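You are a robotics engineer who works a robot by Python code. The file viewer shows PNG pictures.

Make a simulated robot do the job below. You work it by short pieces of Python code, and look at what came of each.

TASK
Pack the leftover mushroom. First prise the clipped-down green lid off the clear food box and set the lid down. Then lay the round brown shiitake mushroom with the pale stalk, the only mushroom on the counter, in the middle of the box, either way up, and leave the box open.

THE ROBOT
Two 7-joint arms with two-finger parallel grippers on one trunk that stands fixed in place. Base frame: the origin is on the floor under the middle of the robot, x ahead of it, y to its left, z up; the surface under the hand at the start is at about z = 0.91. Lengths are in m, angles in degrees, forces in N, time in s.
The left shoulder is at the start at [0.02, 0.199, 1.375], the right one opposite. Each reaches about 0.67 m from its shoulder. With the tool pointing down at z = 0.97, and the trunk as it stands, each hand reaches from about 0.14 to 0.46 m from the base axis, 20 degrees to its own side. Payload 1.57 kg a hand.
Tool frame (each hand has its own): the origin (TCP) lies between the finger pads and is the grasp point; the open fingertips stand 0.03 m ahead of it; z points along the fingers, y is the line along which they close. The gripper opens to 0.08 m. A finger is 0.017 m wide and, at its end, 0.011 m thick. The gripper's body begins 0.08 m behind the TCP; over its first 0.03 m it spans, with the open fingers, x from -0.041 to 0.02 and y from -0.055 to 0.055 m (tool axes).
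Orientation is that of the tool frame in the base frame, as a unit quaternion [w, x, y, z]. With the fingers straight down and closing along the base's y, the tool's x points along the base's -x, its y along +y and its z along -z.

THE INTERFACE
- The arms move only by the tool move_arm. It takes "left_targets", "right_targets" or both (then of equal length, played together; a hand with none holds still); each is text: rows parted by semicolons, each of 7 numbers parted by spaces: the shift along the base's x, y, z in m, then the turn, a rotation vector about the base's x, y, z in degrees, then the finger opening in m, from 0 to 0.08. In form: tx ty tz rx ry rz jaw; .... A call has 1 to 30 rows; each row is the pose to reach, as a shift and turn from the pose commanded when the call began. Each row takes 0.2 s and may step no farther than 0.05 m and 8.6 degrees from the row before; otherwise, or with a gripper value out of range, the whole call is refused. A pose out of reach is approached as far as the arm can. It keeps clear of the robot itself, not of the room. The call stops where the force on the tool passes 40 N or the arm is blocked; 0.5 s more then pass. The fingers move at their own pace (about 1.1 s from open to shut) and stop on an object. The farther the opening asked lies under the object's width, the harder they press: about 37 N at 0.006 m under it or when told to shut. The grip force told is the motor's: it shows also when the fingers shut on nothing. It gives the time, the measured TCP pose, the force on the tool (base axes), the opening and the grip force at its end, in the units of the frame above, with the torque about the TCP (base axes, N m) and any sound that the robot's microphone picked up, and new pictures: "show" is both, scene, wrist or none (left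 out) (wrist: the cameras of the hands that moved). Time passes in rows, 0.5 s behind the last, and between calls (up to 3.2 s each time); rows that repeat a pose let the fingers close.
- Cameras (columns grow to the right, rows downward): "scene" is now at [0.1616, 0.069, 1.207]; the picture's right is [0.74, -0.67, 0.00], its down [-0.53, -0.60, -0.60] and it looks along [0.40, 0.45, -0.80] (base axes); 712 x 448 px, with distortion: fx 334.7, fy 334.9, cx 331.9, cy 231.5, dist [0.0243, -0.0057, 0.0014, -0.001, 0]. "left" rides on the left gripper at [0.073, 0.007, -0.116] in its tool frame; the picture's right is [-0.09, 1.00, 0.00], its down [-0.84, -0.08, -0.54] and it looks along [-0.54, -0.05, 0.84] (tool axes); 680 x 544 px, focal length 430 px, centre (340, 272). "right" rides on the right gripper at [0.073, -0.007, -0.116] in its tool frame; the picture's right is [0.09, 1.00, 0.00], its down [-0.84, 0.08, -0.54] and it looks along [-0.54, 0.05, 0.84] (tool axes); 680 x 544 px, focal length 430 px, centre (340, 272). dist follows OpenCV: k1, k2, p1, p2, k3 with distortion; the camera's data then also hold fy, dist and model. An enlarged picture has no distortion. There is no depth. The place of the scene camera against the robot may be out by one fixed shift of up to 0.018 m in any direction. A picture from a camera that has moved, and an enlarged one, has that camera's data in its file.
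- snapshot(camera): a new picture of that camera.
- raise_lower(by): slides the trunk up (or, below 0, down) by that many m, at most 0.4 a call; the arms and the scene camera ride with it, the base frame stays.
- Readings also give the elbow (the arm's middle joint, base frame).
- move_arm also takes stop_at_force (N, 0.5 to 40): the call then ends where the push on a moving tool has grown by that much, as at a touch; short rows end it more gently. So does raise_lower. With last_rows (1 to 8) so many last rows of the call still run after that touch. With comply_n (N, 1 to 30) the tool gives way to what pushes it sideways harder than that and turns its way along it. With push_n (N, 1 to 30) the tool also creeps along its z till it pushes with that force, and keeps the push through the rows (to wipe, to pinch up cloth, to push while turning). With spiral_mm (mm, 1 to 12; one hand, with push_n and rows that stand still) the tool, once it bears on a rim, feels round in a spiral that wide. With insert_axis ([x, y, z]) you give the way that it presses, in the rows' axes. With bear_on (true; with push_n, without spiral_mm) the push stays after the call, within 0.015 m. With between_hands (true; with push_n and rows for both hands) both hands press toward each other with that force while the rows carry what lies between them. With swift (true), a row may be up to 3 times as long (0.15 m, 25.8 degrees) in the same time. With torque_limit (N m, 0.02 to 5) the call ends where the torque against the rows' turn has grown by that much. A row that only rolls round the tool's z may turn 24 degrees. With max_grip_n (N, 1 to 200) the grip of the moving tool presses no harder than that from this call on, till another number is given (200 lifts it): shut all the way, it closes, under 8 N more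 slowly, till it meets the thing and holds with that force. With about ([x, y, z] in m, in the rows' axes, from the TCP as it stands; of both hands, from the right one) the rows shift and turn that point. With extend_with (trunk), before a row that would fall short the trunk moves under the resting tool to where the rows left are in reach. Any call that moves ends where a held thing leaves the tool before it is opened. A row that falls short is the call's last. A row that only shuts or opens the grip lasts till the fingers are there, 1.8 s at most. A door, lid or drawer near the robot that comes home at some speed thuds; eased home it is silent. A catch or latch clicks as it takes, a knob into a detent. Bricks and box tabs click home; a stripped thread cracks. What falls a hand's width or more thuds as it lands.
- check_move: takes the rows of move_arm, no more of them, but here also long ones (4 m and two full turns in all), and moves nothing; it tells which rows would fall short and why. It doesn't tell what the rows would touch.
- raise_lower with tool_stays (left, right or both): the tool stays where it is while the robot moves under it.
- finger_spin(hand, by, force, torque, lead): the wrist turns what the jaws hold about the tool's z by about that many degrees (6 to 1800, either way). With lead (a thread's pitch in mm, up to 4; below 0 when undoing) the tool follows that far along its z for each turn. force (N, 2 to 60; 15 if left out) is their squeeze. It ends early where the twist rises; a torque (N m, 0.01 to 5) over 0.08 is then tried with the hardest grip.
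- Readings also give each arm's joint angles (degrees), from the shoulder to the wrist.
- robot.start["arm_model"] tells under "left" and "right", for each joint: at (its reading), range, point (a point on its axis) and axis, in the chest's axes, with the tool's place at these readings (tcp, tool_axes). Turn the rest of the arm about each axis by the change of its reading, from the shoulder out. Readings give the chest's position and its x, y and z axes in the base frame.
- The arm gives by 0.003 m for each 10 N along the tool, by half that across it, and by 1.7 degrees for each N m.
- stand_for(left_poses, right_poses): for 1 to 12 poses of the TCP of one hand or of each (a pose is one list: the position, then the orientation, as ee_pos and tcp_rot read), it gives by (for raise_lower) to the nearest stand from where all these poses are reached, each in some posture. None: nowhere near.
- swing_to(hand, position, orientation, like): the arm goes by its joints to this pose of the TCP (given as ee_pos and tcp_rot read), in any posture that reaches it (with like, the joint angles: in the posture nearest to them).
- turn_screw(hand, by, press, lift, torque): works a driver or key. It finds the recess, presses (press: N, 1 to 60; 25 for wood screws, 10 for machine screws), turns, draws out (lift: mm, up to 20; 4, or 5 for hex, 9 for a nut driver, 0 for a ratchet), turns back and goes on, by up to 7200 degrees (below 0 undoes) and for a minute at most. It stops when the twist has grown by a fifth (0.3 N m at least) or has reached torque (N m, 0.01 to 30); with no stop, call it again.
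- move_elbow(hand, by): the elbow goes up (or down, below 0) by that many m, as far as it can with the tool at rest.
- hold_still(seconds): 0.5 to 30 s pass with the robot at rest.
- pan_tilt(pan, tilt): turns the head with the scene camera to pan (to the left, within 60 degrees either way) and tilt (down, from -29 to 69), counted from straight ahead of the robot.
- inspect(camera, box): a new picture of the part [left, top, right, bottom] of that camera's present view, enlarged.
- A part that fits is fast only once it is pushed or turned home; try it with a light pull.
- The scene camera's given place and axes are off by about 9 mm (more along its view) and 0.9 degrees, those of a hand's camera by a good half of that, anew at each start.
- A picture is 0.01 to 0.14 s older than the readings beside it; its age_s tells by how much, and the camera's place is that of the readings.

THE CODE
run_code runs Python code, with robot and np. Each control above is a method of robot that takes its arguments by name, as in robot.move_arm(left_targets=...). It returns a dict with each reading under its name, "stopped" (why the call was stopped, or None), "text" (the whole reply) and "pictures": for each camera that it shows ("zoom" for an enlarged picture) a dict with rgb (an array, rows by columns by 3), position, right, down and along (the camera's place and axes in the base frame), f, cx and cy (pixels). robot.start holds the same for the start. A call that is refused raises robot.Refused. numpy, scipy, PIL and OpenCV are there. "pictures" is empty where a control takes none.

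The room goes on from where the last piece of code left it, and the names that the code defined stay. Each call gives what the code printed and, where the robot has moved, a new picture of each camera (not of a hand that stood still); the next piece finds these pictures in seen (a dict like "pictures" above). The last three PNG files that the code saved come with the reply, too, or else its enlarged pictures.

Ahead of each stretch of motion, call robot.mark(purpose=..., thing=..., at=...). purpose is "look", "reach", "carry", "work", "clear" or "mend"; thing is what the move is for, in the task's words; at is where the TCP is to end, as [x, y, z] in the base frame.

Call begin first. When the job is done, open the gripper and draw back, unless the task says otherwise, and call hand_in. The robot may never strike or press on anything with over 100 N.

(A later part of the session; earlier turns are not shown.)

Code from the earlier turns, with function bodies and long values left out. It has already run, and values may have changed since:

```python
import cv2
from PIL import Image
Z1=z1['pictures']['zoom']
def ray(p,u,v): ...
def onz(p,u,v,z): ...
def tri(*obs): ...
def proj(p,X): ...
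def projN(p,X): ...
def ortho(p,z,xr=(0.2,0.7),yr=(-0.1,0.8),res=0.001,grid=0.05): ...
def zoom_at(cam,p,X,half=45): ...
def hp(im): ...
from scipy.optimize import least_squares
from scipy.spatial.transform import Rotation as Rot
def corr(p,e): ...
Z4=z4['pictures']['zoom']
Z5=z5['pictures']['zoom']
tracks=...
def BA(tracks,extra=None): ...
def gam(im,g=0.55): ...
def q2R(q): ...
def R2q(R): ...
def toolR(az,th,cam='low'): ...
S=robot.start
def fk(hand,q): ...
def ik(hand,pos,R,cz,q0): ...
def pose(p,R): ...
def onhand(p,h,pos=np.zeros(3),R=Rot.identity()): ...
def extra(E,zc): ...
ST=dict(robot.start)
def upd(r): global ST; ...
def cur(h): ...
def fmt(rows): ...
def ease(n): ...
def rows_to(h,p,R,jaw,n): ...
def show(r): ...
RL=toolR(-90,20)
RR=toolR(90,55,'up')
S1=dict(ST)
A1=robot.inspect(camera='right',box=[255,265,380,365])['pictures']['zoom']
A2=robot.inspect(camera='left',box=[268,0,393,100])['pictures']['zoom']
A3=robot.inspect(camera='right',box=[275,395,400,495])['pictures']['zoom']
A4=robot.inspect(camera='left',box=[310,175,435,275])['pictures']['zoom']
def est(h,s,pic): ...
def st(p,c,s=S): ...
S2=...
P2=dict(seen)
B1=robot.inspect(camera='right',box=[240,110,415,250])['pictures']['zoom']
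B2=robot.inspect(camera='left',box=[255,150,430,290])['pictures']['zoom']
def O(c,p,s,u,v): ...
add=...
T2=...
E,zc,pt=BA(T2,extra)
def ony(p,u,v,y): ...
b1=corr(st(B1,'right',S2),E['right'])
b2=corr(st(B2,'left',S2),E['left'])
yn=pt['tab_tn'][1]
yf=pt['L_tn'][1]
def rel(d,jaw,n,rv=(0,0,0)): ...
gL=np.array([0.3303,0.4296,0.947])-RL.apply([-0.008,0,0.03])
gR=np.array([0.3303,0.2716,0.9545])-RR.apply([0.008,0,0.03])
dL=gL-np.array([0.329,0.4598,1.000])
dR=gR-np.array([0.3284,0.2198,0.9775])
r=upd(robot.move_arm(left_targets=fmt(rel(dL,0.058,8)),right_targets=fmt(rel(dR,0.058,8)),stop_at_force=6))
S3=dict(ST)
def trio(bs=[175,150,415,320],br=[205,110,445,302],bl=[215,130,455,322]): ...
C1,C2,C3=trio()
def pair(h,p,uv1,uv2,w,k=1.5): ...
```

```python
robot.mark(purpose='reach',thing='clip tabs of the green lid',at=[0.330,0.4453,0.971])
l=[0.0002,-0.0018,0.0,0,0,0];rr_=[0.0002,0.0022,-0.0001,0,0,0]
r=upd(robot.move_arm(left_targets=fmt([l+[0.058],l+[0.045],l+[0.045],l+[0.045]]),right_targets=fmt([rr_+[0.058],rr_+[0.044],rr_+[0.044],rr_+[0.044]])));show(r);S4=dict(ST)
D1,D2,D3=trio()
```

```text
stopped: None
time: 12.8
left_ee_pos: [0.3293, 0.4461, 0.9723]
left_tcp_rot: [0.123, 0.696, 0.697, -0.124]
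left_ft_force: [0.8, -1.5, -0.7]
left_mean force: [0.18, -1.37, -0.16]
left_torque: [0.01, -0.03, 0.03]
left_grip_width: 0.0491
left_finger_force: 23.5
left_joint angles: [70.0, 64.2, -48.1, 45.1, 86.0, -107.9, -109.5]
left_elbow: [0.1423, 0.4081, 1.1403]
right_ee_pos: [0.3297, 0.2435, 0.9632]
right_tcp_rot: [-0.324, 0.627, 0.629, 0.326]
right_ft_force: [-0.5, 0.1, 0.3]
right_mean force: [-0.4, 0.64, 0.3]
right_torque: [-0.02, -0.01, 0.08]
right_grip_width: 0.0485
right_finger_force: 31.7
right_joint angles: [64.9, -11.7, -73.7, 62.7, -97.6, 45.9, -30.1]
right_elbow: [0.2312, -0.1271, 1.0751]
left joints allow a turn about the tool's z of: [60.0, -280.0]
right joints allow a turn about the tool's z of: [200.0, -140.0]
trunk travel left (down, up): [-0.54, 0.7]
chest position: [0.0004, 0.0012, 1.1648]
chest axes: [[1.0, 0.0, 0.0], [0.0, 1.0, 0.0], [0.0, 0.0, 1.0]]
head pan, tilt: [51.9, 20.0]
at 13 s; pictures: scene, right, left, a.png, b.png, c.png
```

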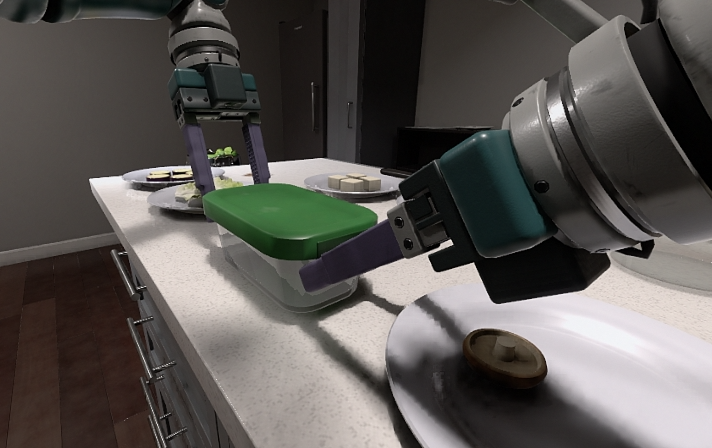

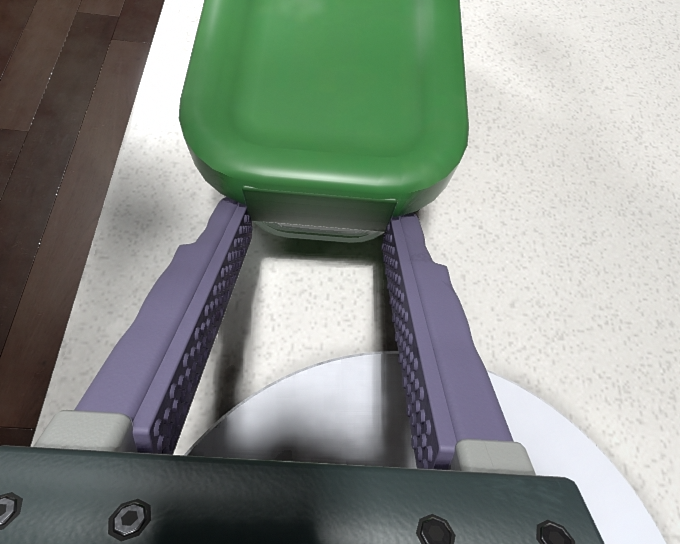

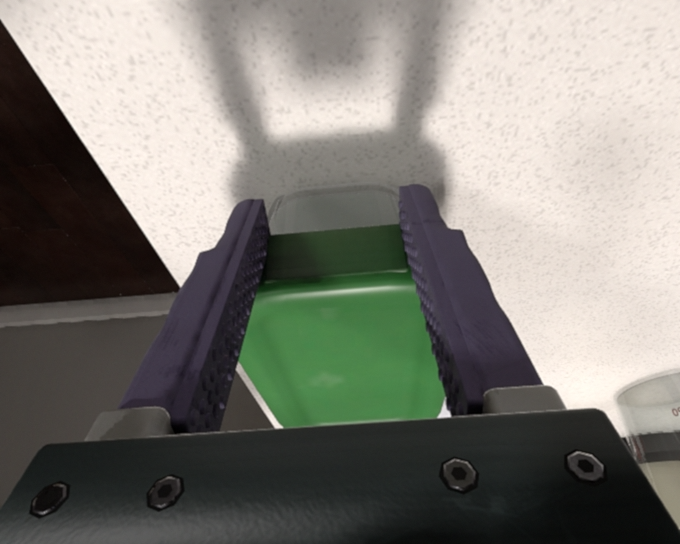

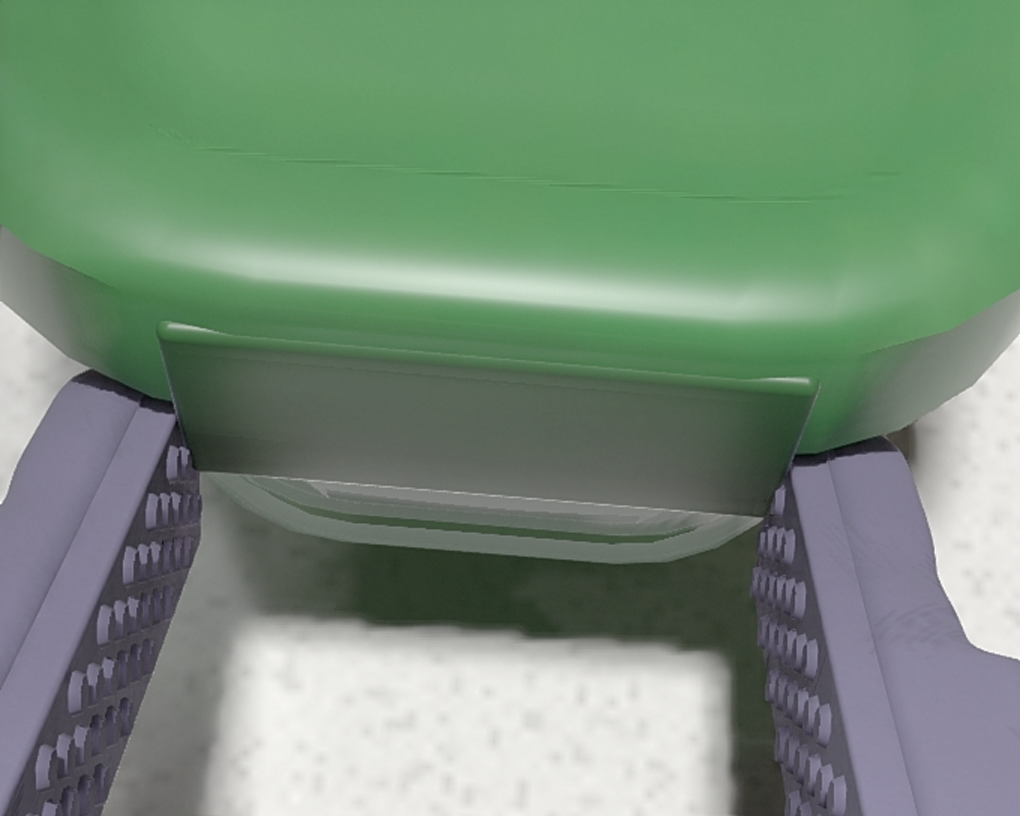

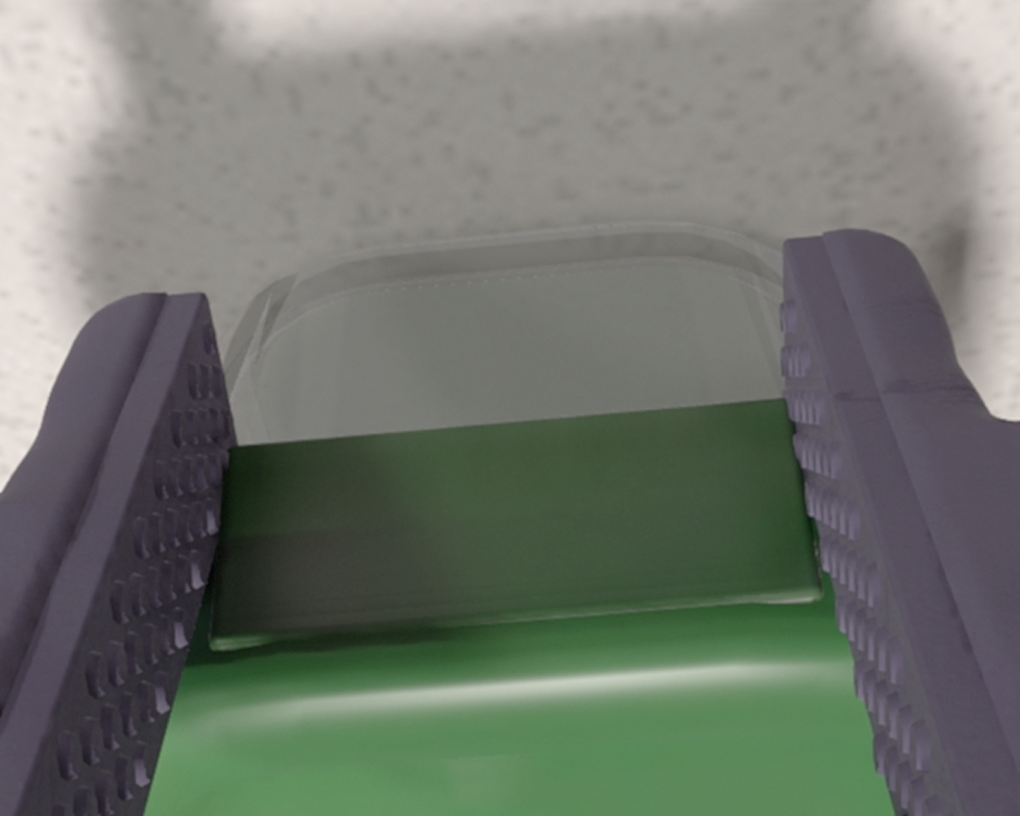

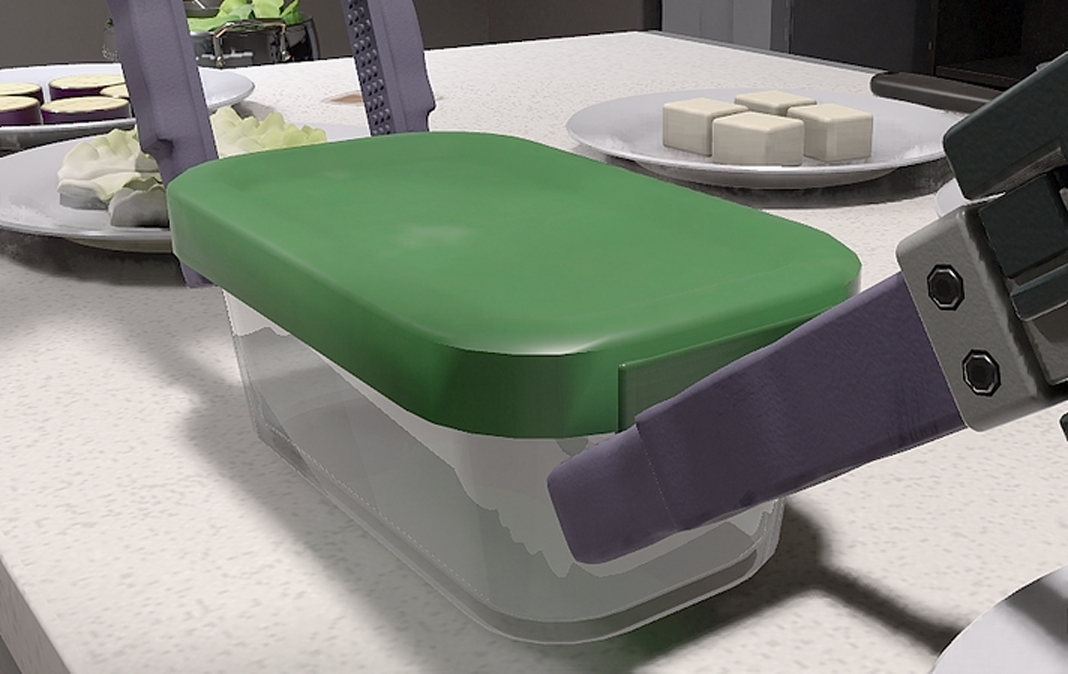

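```python
def arc(h,piv,rv,jaw,n,d=(0,0,0)):
    p,_=cur(h);piv=np.array(piv);rows=[]
    for s in np.arange(1,n+1)/n:
        R=Rot.from_rotvec(np.radians(np.array(rv)*s));rows.append([*(R.apply(p-piv)+piv-p+s*np.array(d)),*(np.array(rv)*s),jaw])
    return rows
def brief(r):
    print('stopped:',r['stopped'])
    for l in r['text'].split('\n'):
        if not any(k in l for k in('chest','trunk travel','head pan','joints allow','elbow:')):print(l)
hL=[0.33,0.4335,0.9725];hR=[0.33,0.2665,0.971]
l=arc('left',hL,[10,0,0],0.045,6);rr_=arc('right',hR,[-10,0,0],0.044,6)
print(l[-1],rr_[-1]);c=robot.check_move(left_targets=fmt(l),right_targets=fmt(rr_))['text'];print(c)
if 'every row' in c:
    robot.mark(purpose='work',thing='prise the clip tabs of the green lid outward',at=[0.330,0.446,0.9745])
    r=upd(robot.move_arm(left_targets=fmt(l),right_targets=fmt(rr_),stop_at_force=14));brief(r);S5=dict(ST)
    E1,E2,E3=trio()
```

```text
[np.float64(0.0), np.float64(-0.00015669267651280405), np.float64(0.0021910054880008856), np.float64(10.0), np.float64(0.0), np.float64(0.0), 0.045] [np.float64(0.0), np.float64(-0.001005034105082847), np.float64(0.004112407612844149), np.float64(-10.0), np.float64(0.0), np.float64(0.0), 0.044]
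every row is in reach
stopped: None
time: 14.5
left_ee_pos: [0.331, 0.4421, 0.9737]
left_tcp_rot: [0.065, 0.705, 0.703, -0.067]
left_ft_force: [-0.3, -6.7, 0.4]
left_torque: [-0.3, -0.02, 0.12]
left_grip_width: 0.0491
left_finger_force: 24.4
left_joint angles: [66.5, 68.5, -48.4, 61.9, 83.9, -104.9, -99.1]
right_ee_pos: [0.3291, 0.2443, 0.9685]
right_tcp_rot: [-0.272, 0.654, 0.651, 0.273]
right_ft_force: [0.2, 6.9, -1.0]
right_torque: [0.15, -0.03, -0.18]
right_grip_width: 0.0485
right_finger_force: 31.4
right_joint angles: [72.1, -17.3, -75.6, 56.3, -98.0, 53.8, -24.6]
at 14 s; pictures: scene, right, left, a.png, b.png, c.png
```

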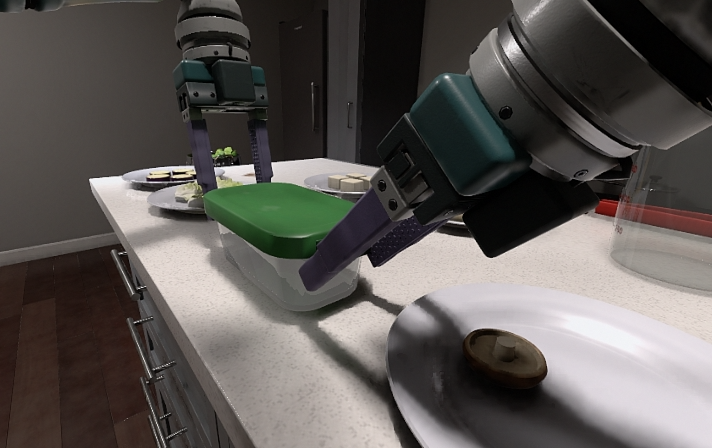

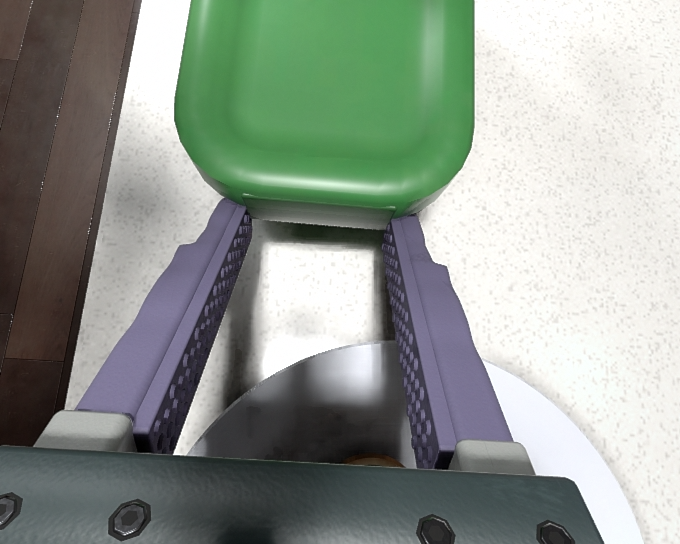

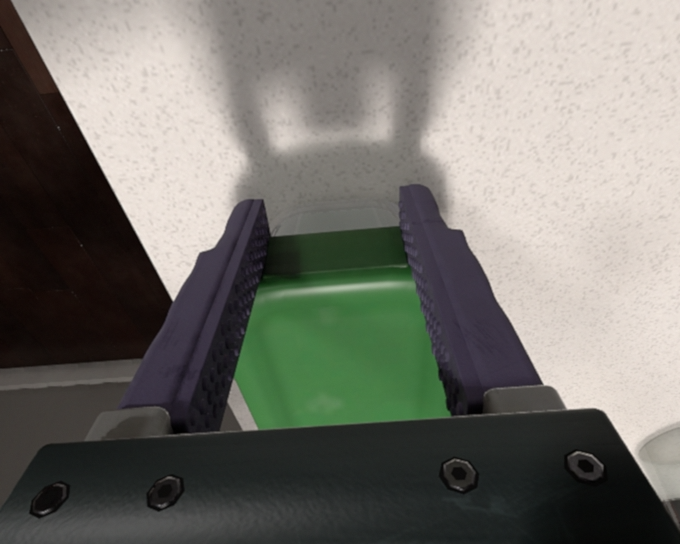

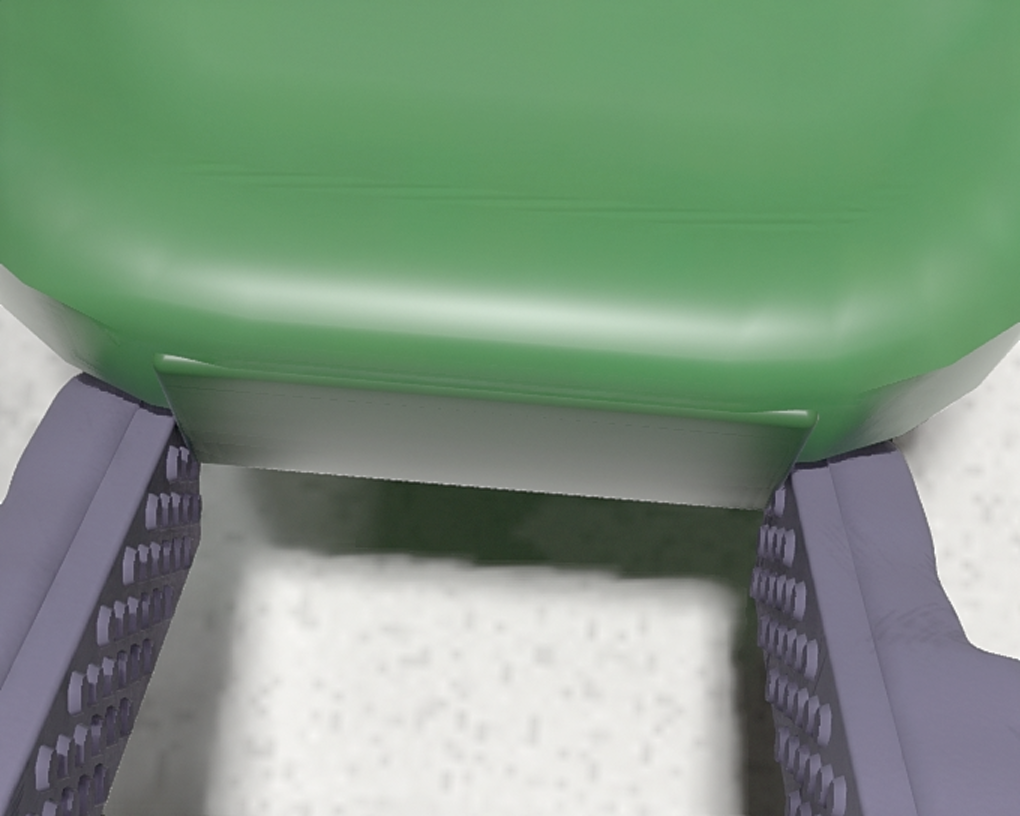

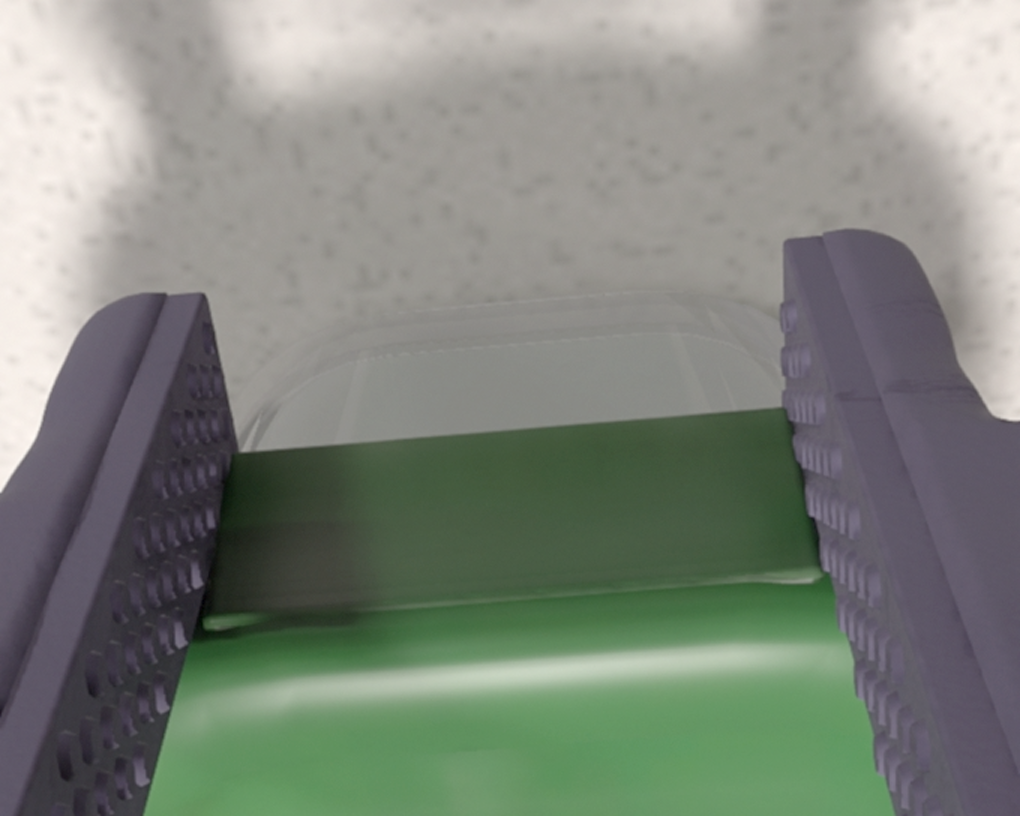

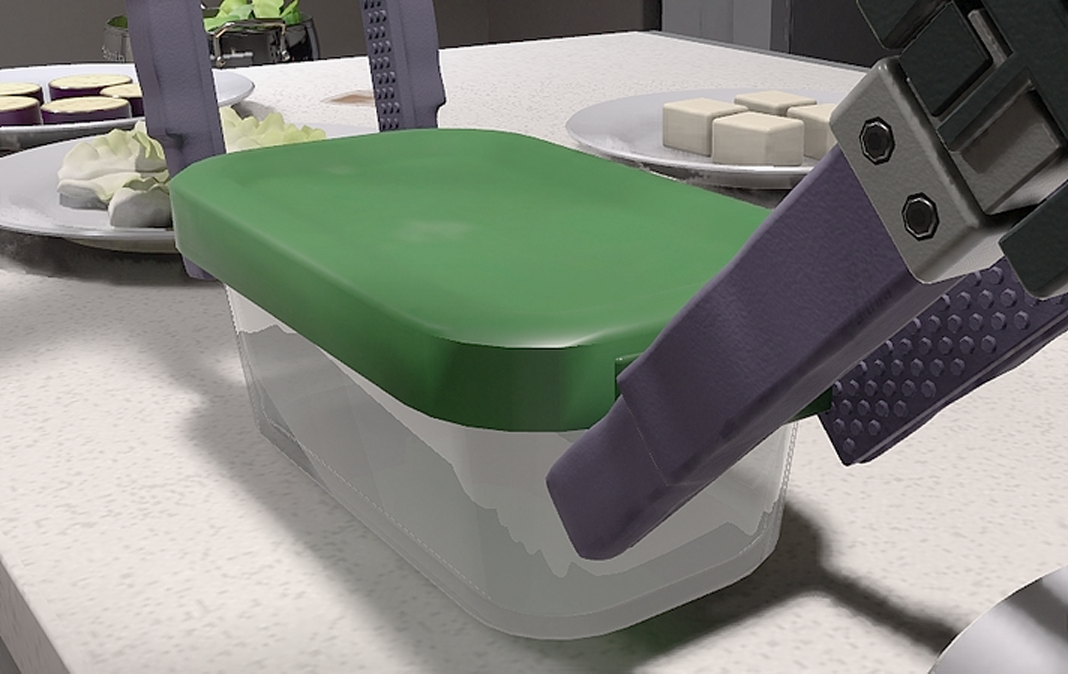

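```python
def W(h,s,p,ab):
    pos,R=est(h,s,p);return R.apply((ab[0]+ab[1])/2)+pos
for nm,h,s,p,pts_ in [('R before','right',S4,D1,[((156,333),(820,392)),((174,402),(796,455)),((194,470),(771,517))]),
 ('R after','right',S5,E1,[((154,363),(819,421)),((170,410),(794,463)),((194,461),(767,511))]),
 ('L before','left',S4,D2,[((208,642),(824,593)),((229,447),(789,398))]),
 ('L after','left',S5,E2,[((201,620),(824,573)),((230,453),(787,407))])]:
    q=corr(st(p,h,s),E[h]);print(nm)
    top=W(h,s,p,pair(h,p,*pts_[0],0.0497))
    for a,b in pts_:print('  ',W(h,s,p,pair(h,p,a,b,0.0497)),ony(q,(a[0]+b[0])/3,(a[1]+b[1])/3,top[1]))
F3=robot.inspect(camera='scene',box=[270,215,390,320])['pictures']['zoom']
Image.fromarray(cv2.resize(gam(F3['rgb'],0.6),None,fx=1.5,fy=1.5,interpolation=cv2.INTER_CUBIC)).save('a.png')
g=lambda p:cv2.cvtColor(gam(p['rgb'],0.6),cv2.COLOR_RGB2GRAY)
Image.fromarray(cv2.resize(np.dstack([g(D3),g(E3),g(E3)]),None,fx=2,fy=2,interpolation=cv2.INTER_CUBIC)).save('b.png')
```

```text
R before
   [0.3297 0.2651 0.9707] [0.3294 0.2651 0.9707]
   [0.3297 0.2651 0.9607] [0.3295 0.2651 0.9607]
   [0.3299 0.2655 0.9486] [0.3297 0.2651 0.9494]
R after
   [0.3298 0.265  0.9718] [0.3295 0.265  0.9718]
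   [0.3296 0.2649 0.9625] [0.3293 0.265  0.962 ]
   [0.3296 0.2651 0.9493] [0.3294 0.265  0.9494]
L before
   [0.3295 0.4344 0.9727] [0.3297 0.4344 0.9727]
   [0.3295 0.433  0.9502] [0.3298 0.4344 0.9516]
L after
   [0.3314 0.4333 0.9724] [0.3316 0.4333 0.9724]
   [0.3312 0.4321 0.9498] [0.3315 0.4333 0.9512]
at 14 s; pictures: a.png, b.png
```

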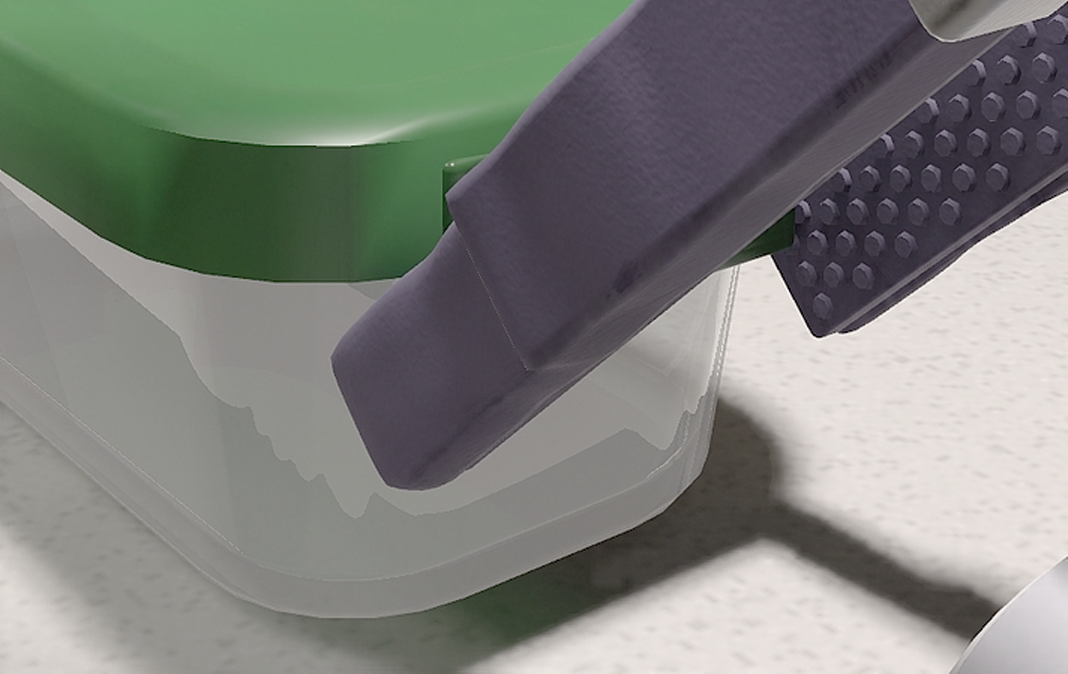

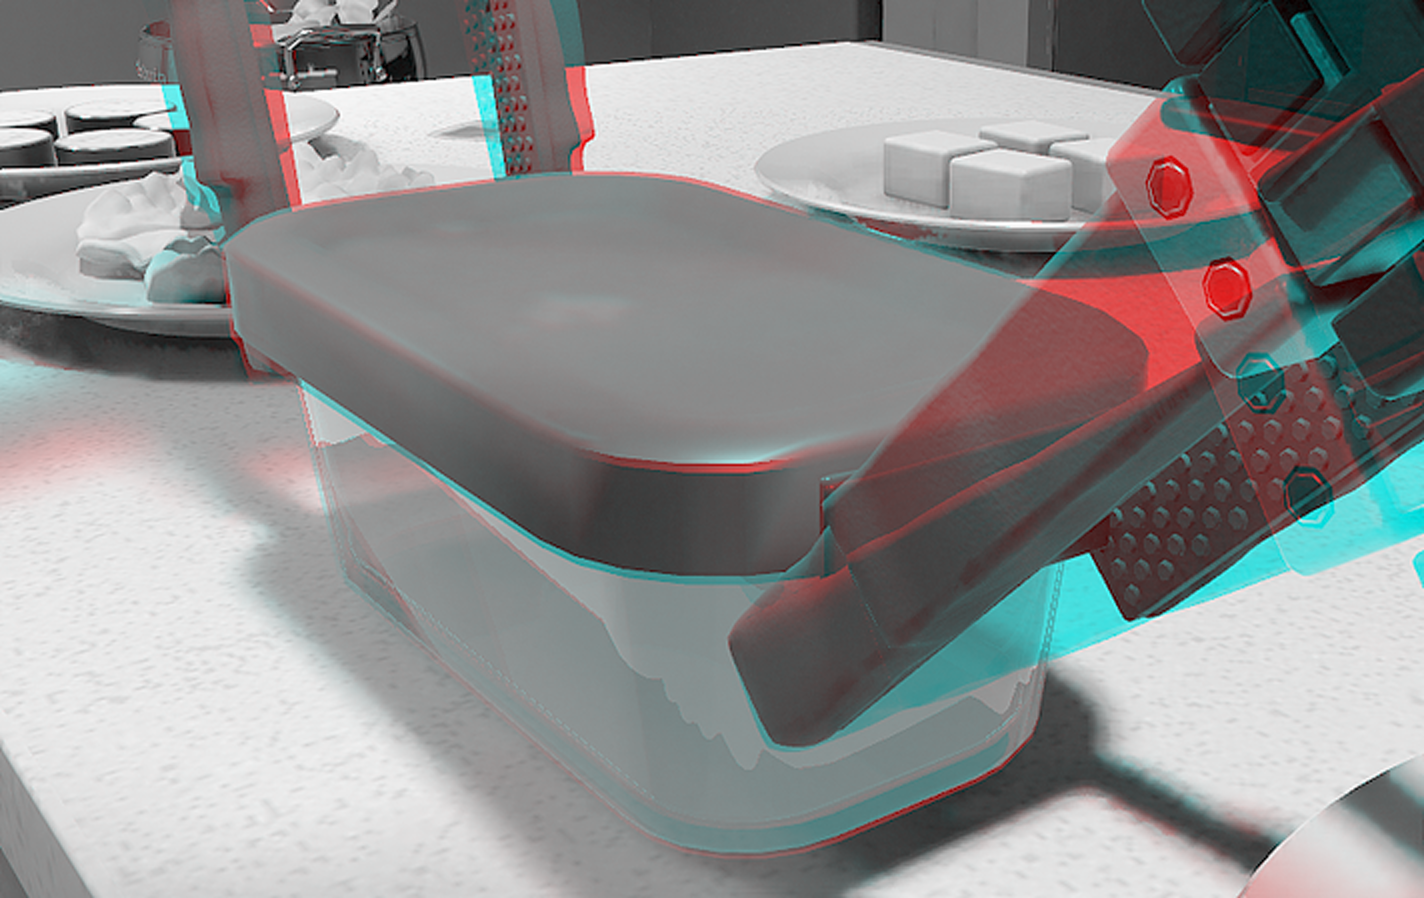

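```python
def lin(d,jaw,n,rv=(0,0,0)): return [[*(s*np.array(d)),*(s*np.array(rv)),jaw] for s in np.arange(1,n+1)/n]
robot.mark(purpose='work',thing='prise the clip tabs of the green lid outward',at=[0.331,0.448,0.9737])
r=upd(robot.move_arm(left_targets=fmt(lin([0,0.005,0],0.045,8)),right_targets=fmt(lin([0,-0.004,0],0.044,8)),stop_at_force=14));brief(r);S6=dict(ST)
G1,G2,G3=trio()
```

```text
stopped: stopped in row 8 (left hand): the force on the tool changed by as much as was asked; the commanded pose now lies on the row's line, as far along as the tool got
time: 17.0
left_ee_pos: [0.3309, 0.4441, 0.9741]
left_tcp_rot: [0.065, 0.706, 0.702, -0.066]
left_ft_force: [-0.4, -1.1, 0.9]
left_torque: [-0.11, -0.03, -0.02]
left_grip_width: 0.0491
left_finger_force: 22.9
left_joint angles: [66.5, 68.5, -48.2, 61.5, 83.8, -105.0, -99.8]
right_ee_pos: [0.3287, 0.2455, 0.9692]
right_tcp_rot: [-0.271, 0.652, 0.654, 0.271]
right_ft_force: [-0.1, -0.3, -0.2]
right_torque: [-0.09, 0.07, 0.2]
right_grip_width: 0.0485
right_finger_force: 31.2
right_joint angles: [72.5, -17.7, -75.5, 56.0, -97.6, 54.5, -24.9]
stopped in row 8 (left hand): the force on the tool changed by as much as was asked; the commanded pose now lies on the row's line, as far along as the tool got
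at 17 s; pictures: scene, a.png, b.png, c.png
```

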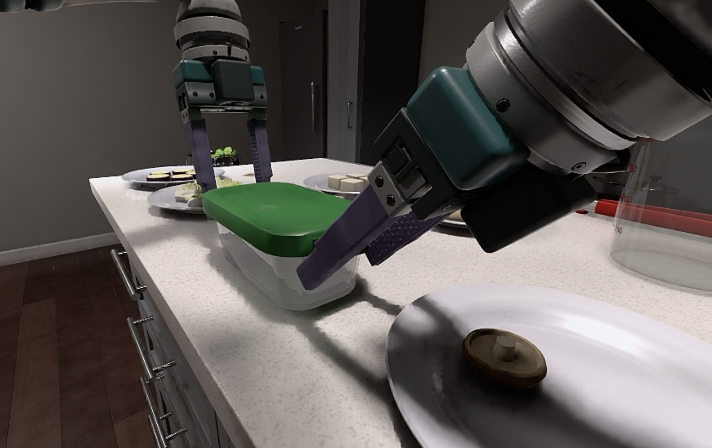

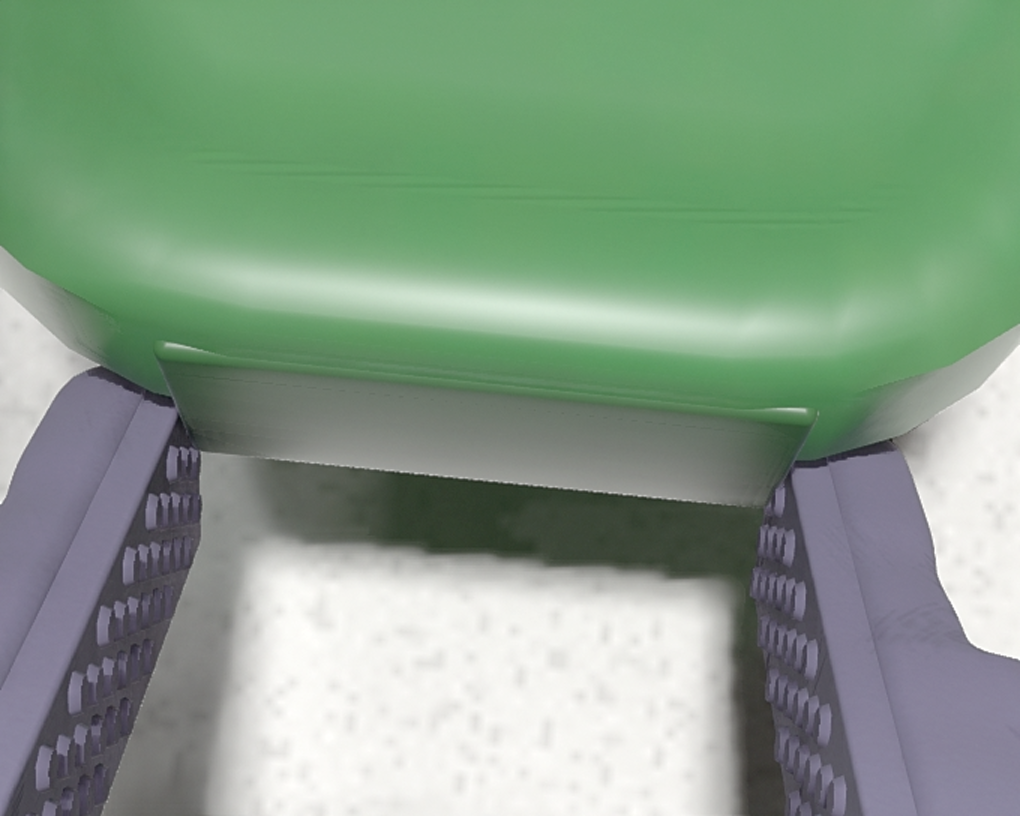

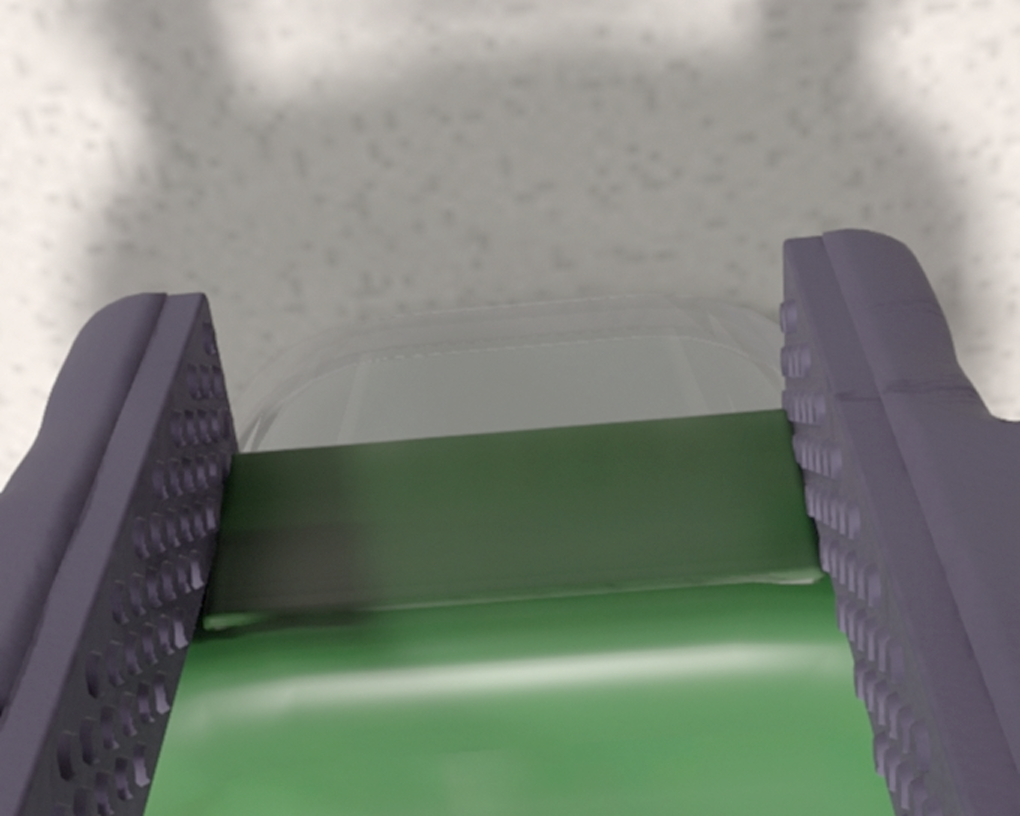

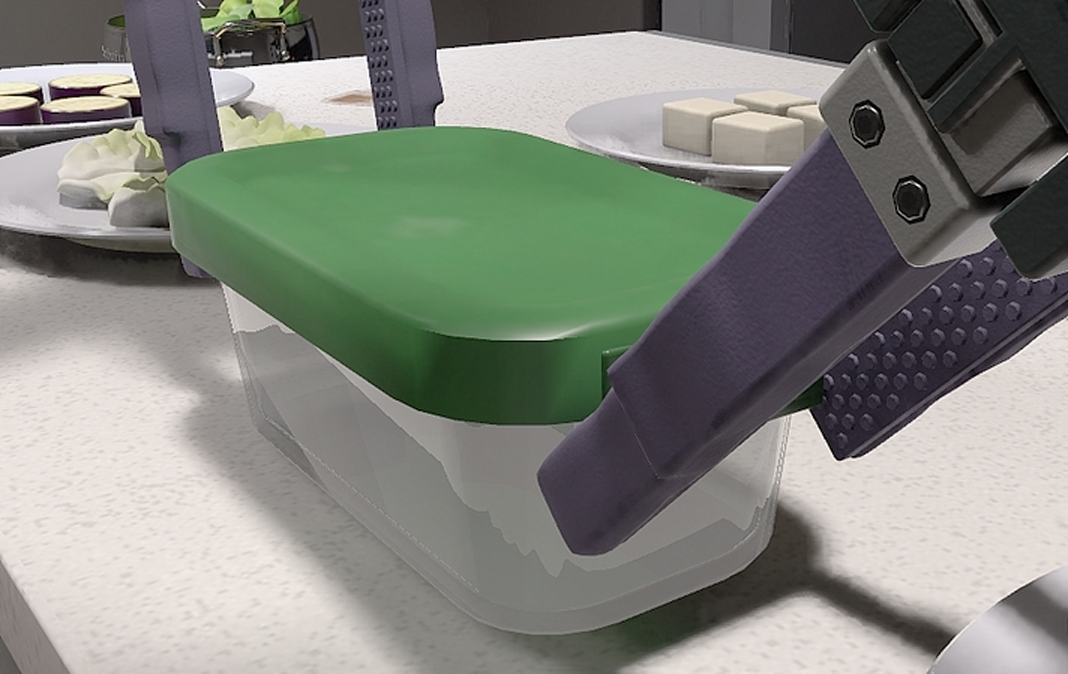

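```python
sil=[]
def addsil(p,k,L):
    for u,v in L: sil.append(ray(p,u/k,v/k))
addsil(b2,2,[(103,612),(140,500),(180,378),(215,290),(250,235),(330,187),(460,156),(880,118),(1030,145),(1100,180),(1150,228),(1185,300),(1225,415),(1263,525)])
addsil(b1,2,[(110,428),(135,495),(160,565),(215,640),(280,692),(360,728),(450,746),(900,783),(1050,760),(1122,720),(1175,665),(1215,600),(1255,533)])
zs1=corr(Z1,E['scene']);zs4=corr(Z4,E['scene'])
addsil(zs4,1,[(466,216),(462,262),(458,287),(440,311),(400,345),(272,405),(227,412),(190,408),(150,388),(75,325)])
addsil(zs1,1,[(207,213),(219,244),(240,272),(300,330)])
zz=np.linspace(0.9105,0.962,60)
def sd(P,x):
    a,b,r,s,cx,cy,sb=x;h=P[:,2]-0.91
    q=np.abs(P[:,:2]-[cx,cy])-np.stack([a+s*h,b+sb*h],1)+(r+s*h)[:,None]
    return np.linalg.norm(np.maximum(q,0),axis=1)+np.minimum(q.max(1),0)-(r+s*h)
def f(x): return np.array([sd(o+np.outer((zz-o[2])/d[2],d),x).min() for o,d in sil])*1000
s_=least_squares(f,[0.035,0.072,0.018,0.1,0.33,0.35,0.1],x_scale=[.001,.001,.001,.02,.001,.001,.02]);print(s_.x,np.round(s_.fun,1))
BOX=s_.x
```

```text
[0.0373 0.0706 0.0251 0.0854 0.3307 0.3485 0.1835] [ 0.4 -0.1 -0.7 -0.5  0.4  0.2 -0.1 -0.  -0.   0.1 -0.  -0.3 -0.5 -0.6
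 -0.2 -0.   0.2  0.1 -0.1 -0.4 -0.9 -1.  -0.1  0.1  0.1 -0.1 -0.4 -0.2
  1.2  1.7  0.8  1.3 -1.2 -0.6 -0.2 -0.4  0.9  0.4  1.4 -0.2 -0.1]
at 17 s; pictures: none, as the robot has not moved
```

```python
p,R=cur('right');tip0=p+R.apply([0,0,0.03]);print(tip0)
tip1=np.array([tip0[0]+0.0005,0.298,0.9195])
def tiprows(h,tip1,rv,jaw,n,off=(0,0,0.03),sm=True):
    p,R=cur(h);o=R.apply(off);t0=p+o;rows=[]
    for s in (ease(n) if sm else np.arange(1,n+1)/n):
        Q=Rot.from_rotvec(np.radians(np.array(rv)*s));rows.append([*(t0+s*(np.array(tip1)-t0)-Q.apply(o)-p),*(np.array(rv)*s),jaw])
    return rows
rr_=[[0,0,-0.001,0,0,0,0.08]]+tiprows('right',tip1,[10,0,0],0.08,10)
c=robot.check_move(right_targets=fmt(rr_))['text'];print(c)
if 'every row' in c:
    robot.mark(purpose='reach',thing='clear food box, to hold it down',at=[float(v) for v in p+rr_[-1][:3]])
    r=upd(robot.move_arm(left_targets=fmt([[0,0,-0.001,0,0,0,0.042]]*2),right_targets=fmt([[0,0,-0.001,0,0,0,0.08]]*2)));brief(r)
    r=upd(robot.move_arm(right_targets=fmt(tiprows('right',tip1,[10,0,0],0.08,10,sm=False)),stop_at_force=4));brief(r);S7=dict(ST)
    H1,H2,H3=trio(br=[170,110,470,350])
```

```text
[0.3287 0.2667 0.948 ]
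every row is in reach
stopped: None
time: 18.0
left_ee_pos: [0.331, 0.4452, 0.9731]
left_tcp_rot: [0.063, 0.704, 0.704, -0.064]
left_ft_force: [-0.9, 0.7, 0.9]
left_torque: [-0.11, -0.02, -0.05]
left_grip_width: 0.0489
left_finger_force: 36.2
left_joint angles: [66.1, 68.8, -48.2, 62.4, 83.7, -104.7, -98.9]
right_ee_pos: [0.3289, 0.2458, 0.9681]
right_tcp_rot: [-0.271, 0.654, 0.652, 0.271]
right_ft_force: [0.2, 0.0, 0.4]
right_torque: [-0.04, 0.01, 0.01]
right_grip_width: 0.08
right_finger_force: 0.0
right_joint angles: [72.3, -17.8, -75.7, 55.7, -97.9, 54.1, -24.6]
stopped: None
time: 20.9
left_ee_pos: [0.3312, 0.4453, 0.9731]
left_tcp_rot: [0.063, 0.704, 0.705, -0.064]
left_ft_force: [-0.2, -0.4, 0.3]
left_torque: [-0.05, -0.06, -0.02]
left_grip_width: 0.0489
left_finger_force: 36.7
left_joint angles: [66.1, 68.8, -48.2, 62.4, 83.7, -104.6, -98.8]
right_ee_pos: [0.3284, 0.2735, 0.9347]
right_tcp_rot: [-0.328, 0.627, 0.628, 0.325]
right_ft_force: [0.1, 0.6, 0.9]
right_torque: [0.0, 0.0, -0.03]
right_grip_width: 0.08
right_finger_force: 0.0
right_joint angles: [68.0, -20.8, -84.6, 45.1, -80.2, 37.1, -42.2]
at 21 s; pictures: scene, right, a.png, b.png, c.png
```

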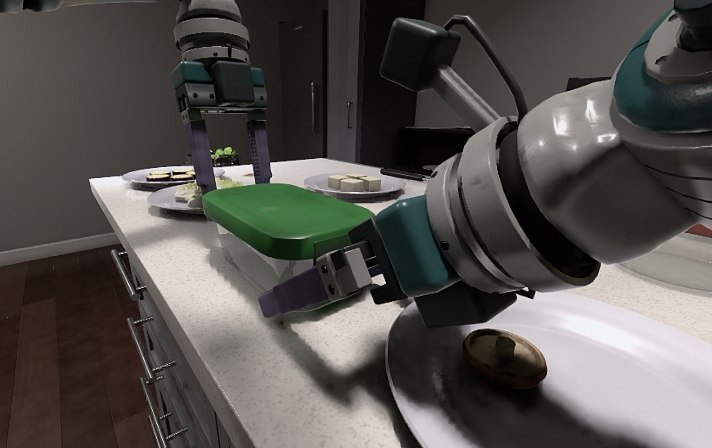

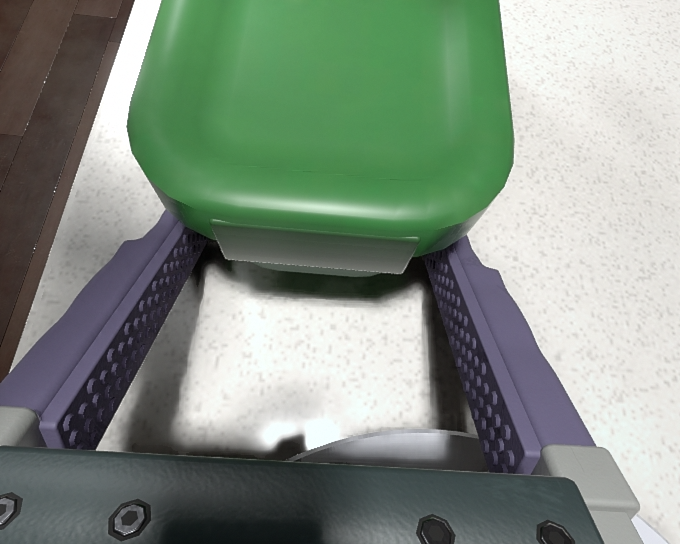

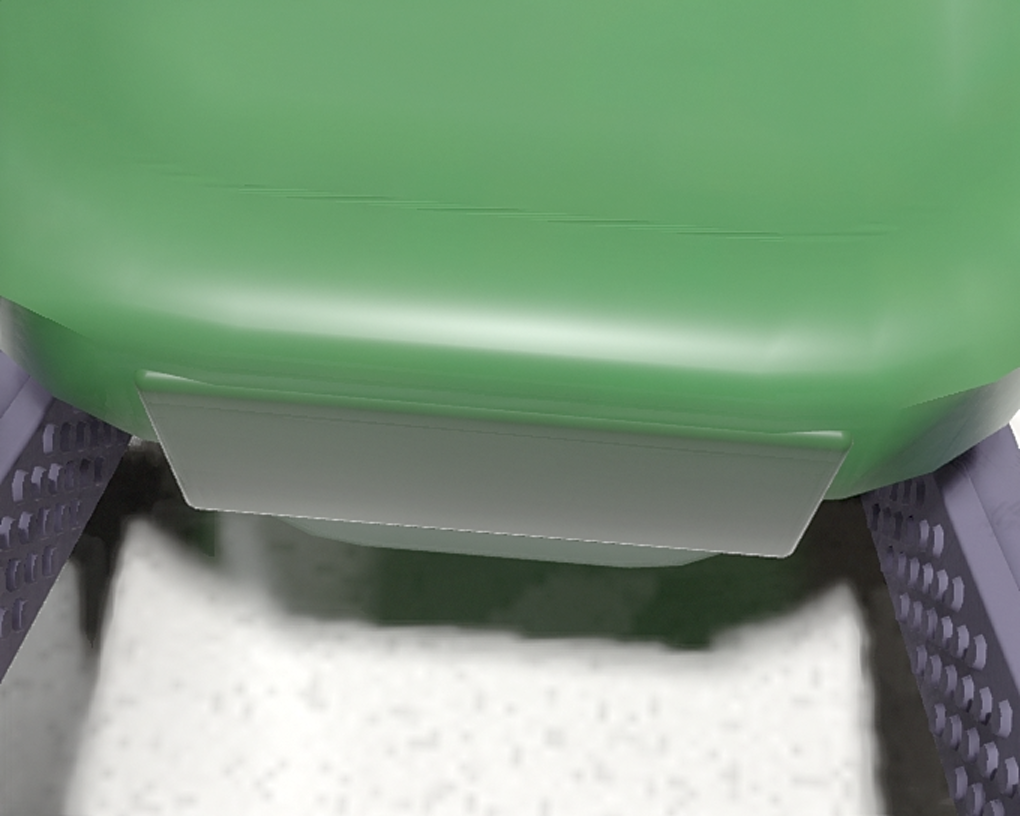

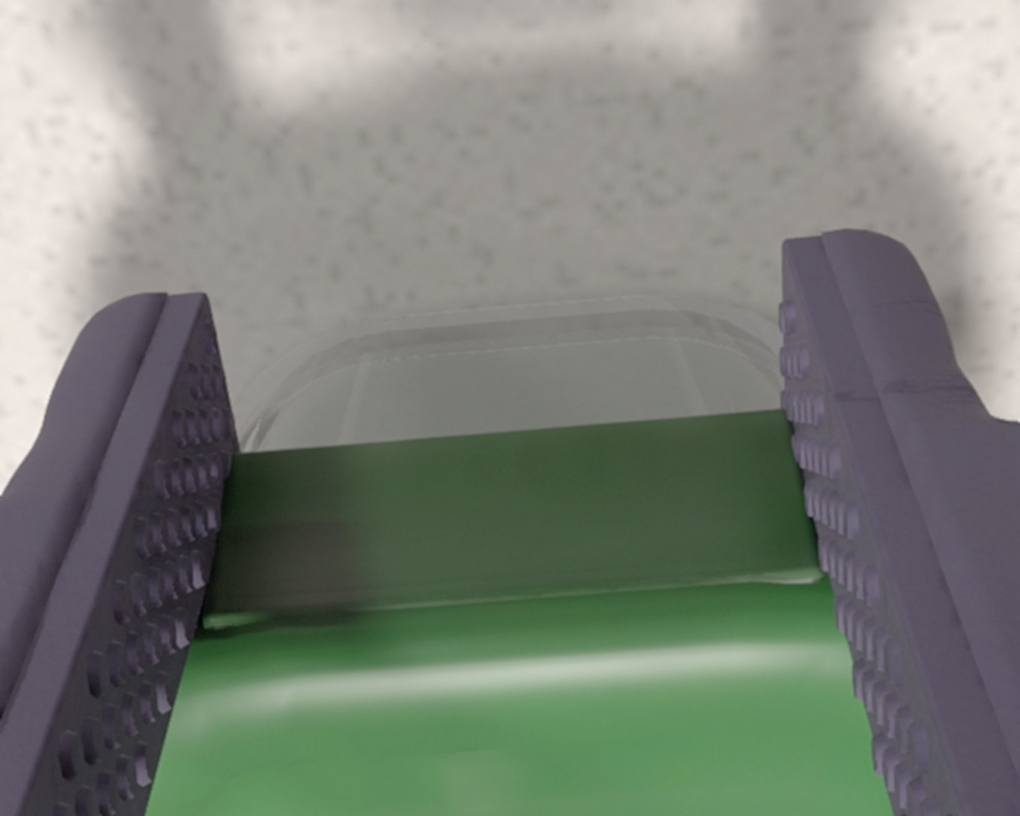

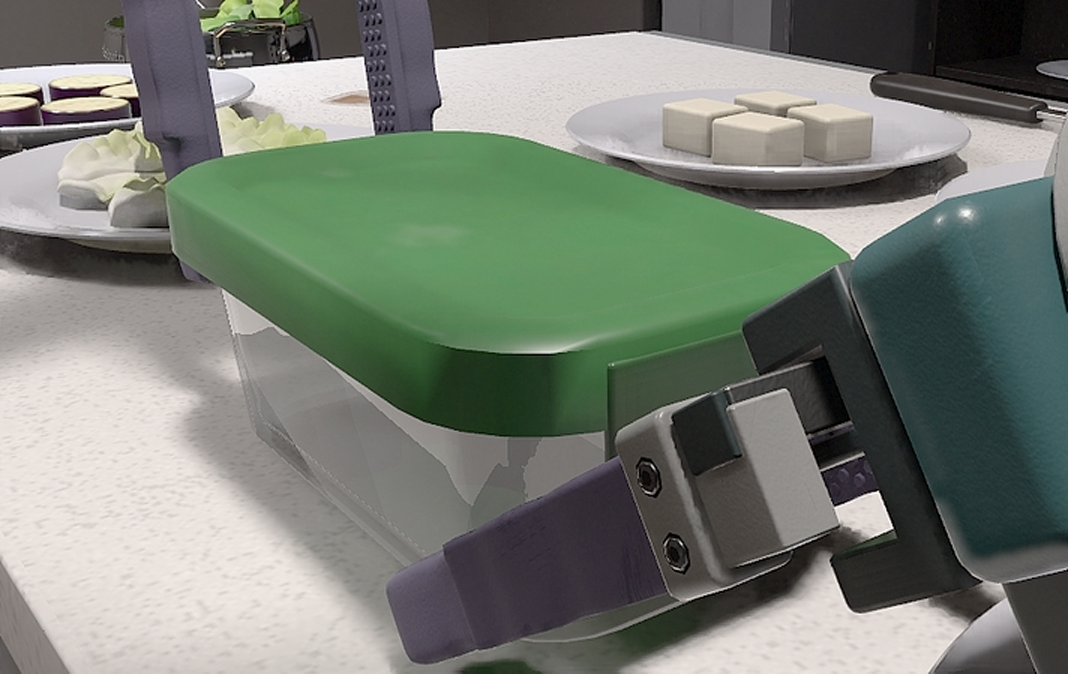

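```python
r=upd(robot.move_arm(right_targets=fmt([[0.0005,0,0,0,0,0,0.06]]*3)));brief(r);S8=dict(ST)
```

```text
stopped: None
time: 22.1
left_ee_pos: [0.3314, 0.4449, 0.9731]
left_tcp_rot: [0.064, 0.703, 0.705, -0.063]
left_ft_force: [0.6, -1.9, 0.6]
left_mean force: [0.61, -1.39, -0.31]
left_torque: [-0.06, -0.03, 0.08]
left_grip_width: 0.0489
left_finger_force: 36.4
left_joint angles: [66.0, 68.8, -48.2, 62.5, 83.7, -104.5, -98.7]
right_ee_pos: [0.3299, 0.2722, 0.9355]
right_tcp_rot: [-0.328, 0.626, 0.628, 0.325]
right_ft_force: [-0.8, 2.0, 0.5]
right_mean force: [-0.92, 1.09, 0.09]
right_torque: [0.03, 0.02, 0.04]
right_grip_width: 0.0741
right_finger_force: 37.6
right_joint angles: [67.9, -21.3, -84.2, 44.1, -79.8, 37.5, -43.3]
at 22 s; pictures: scene, right
```

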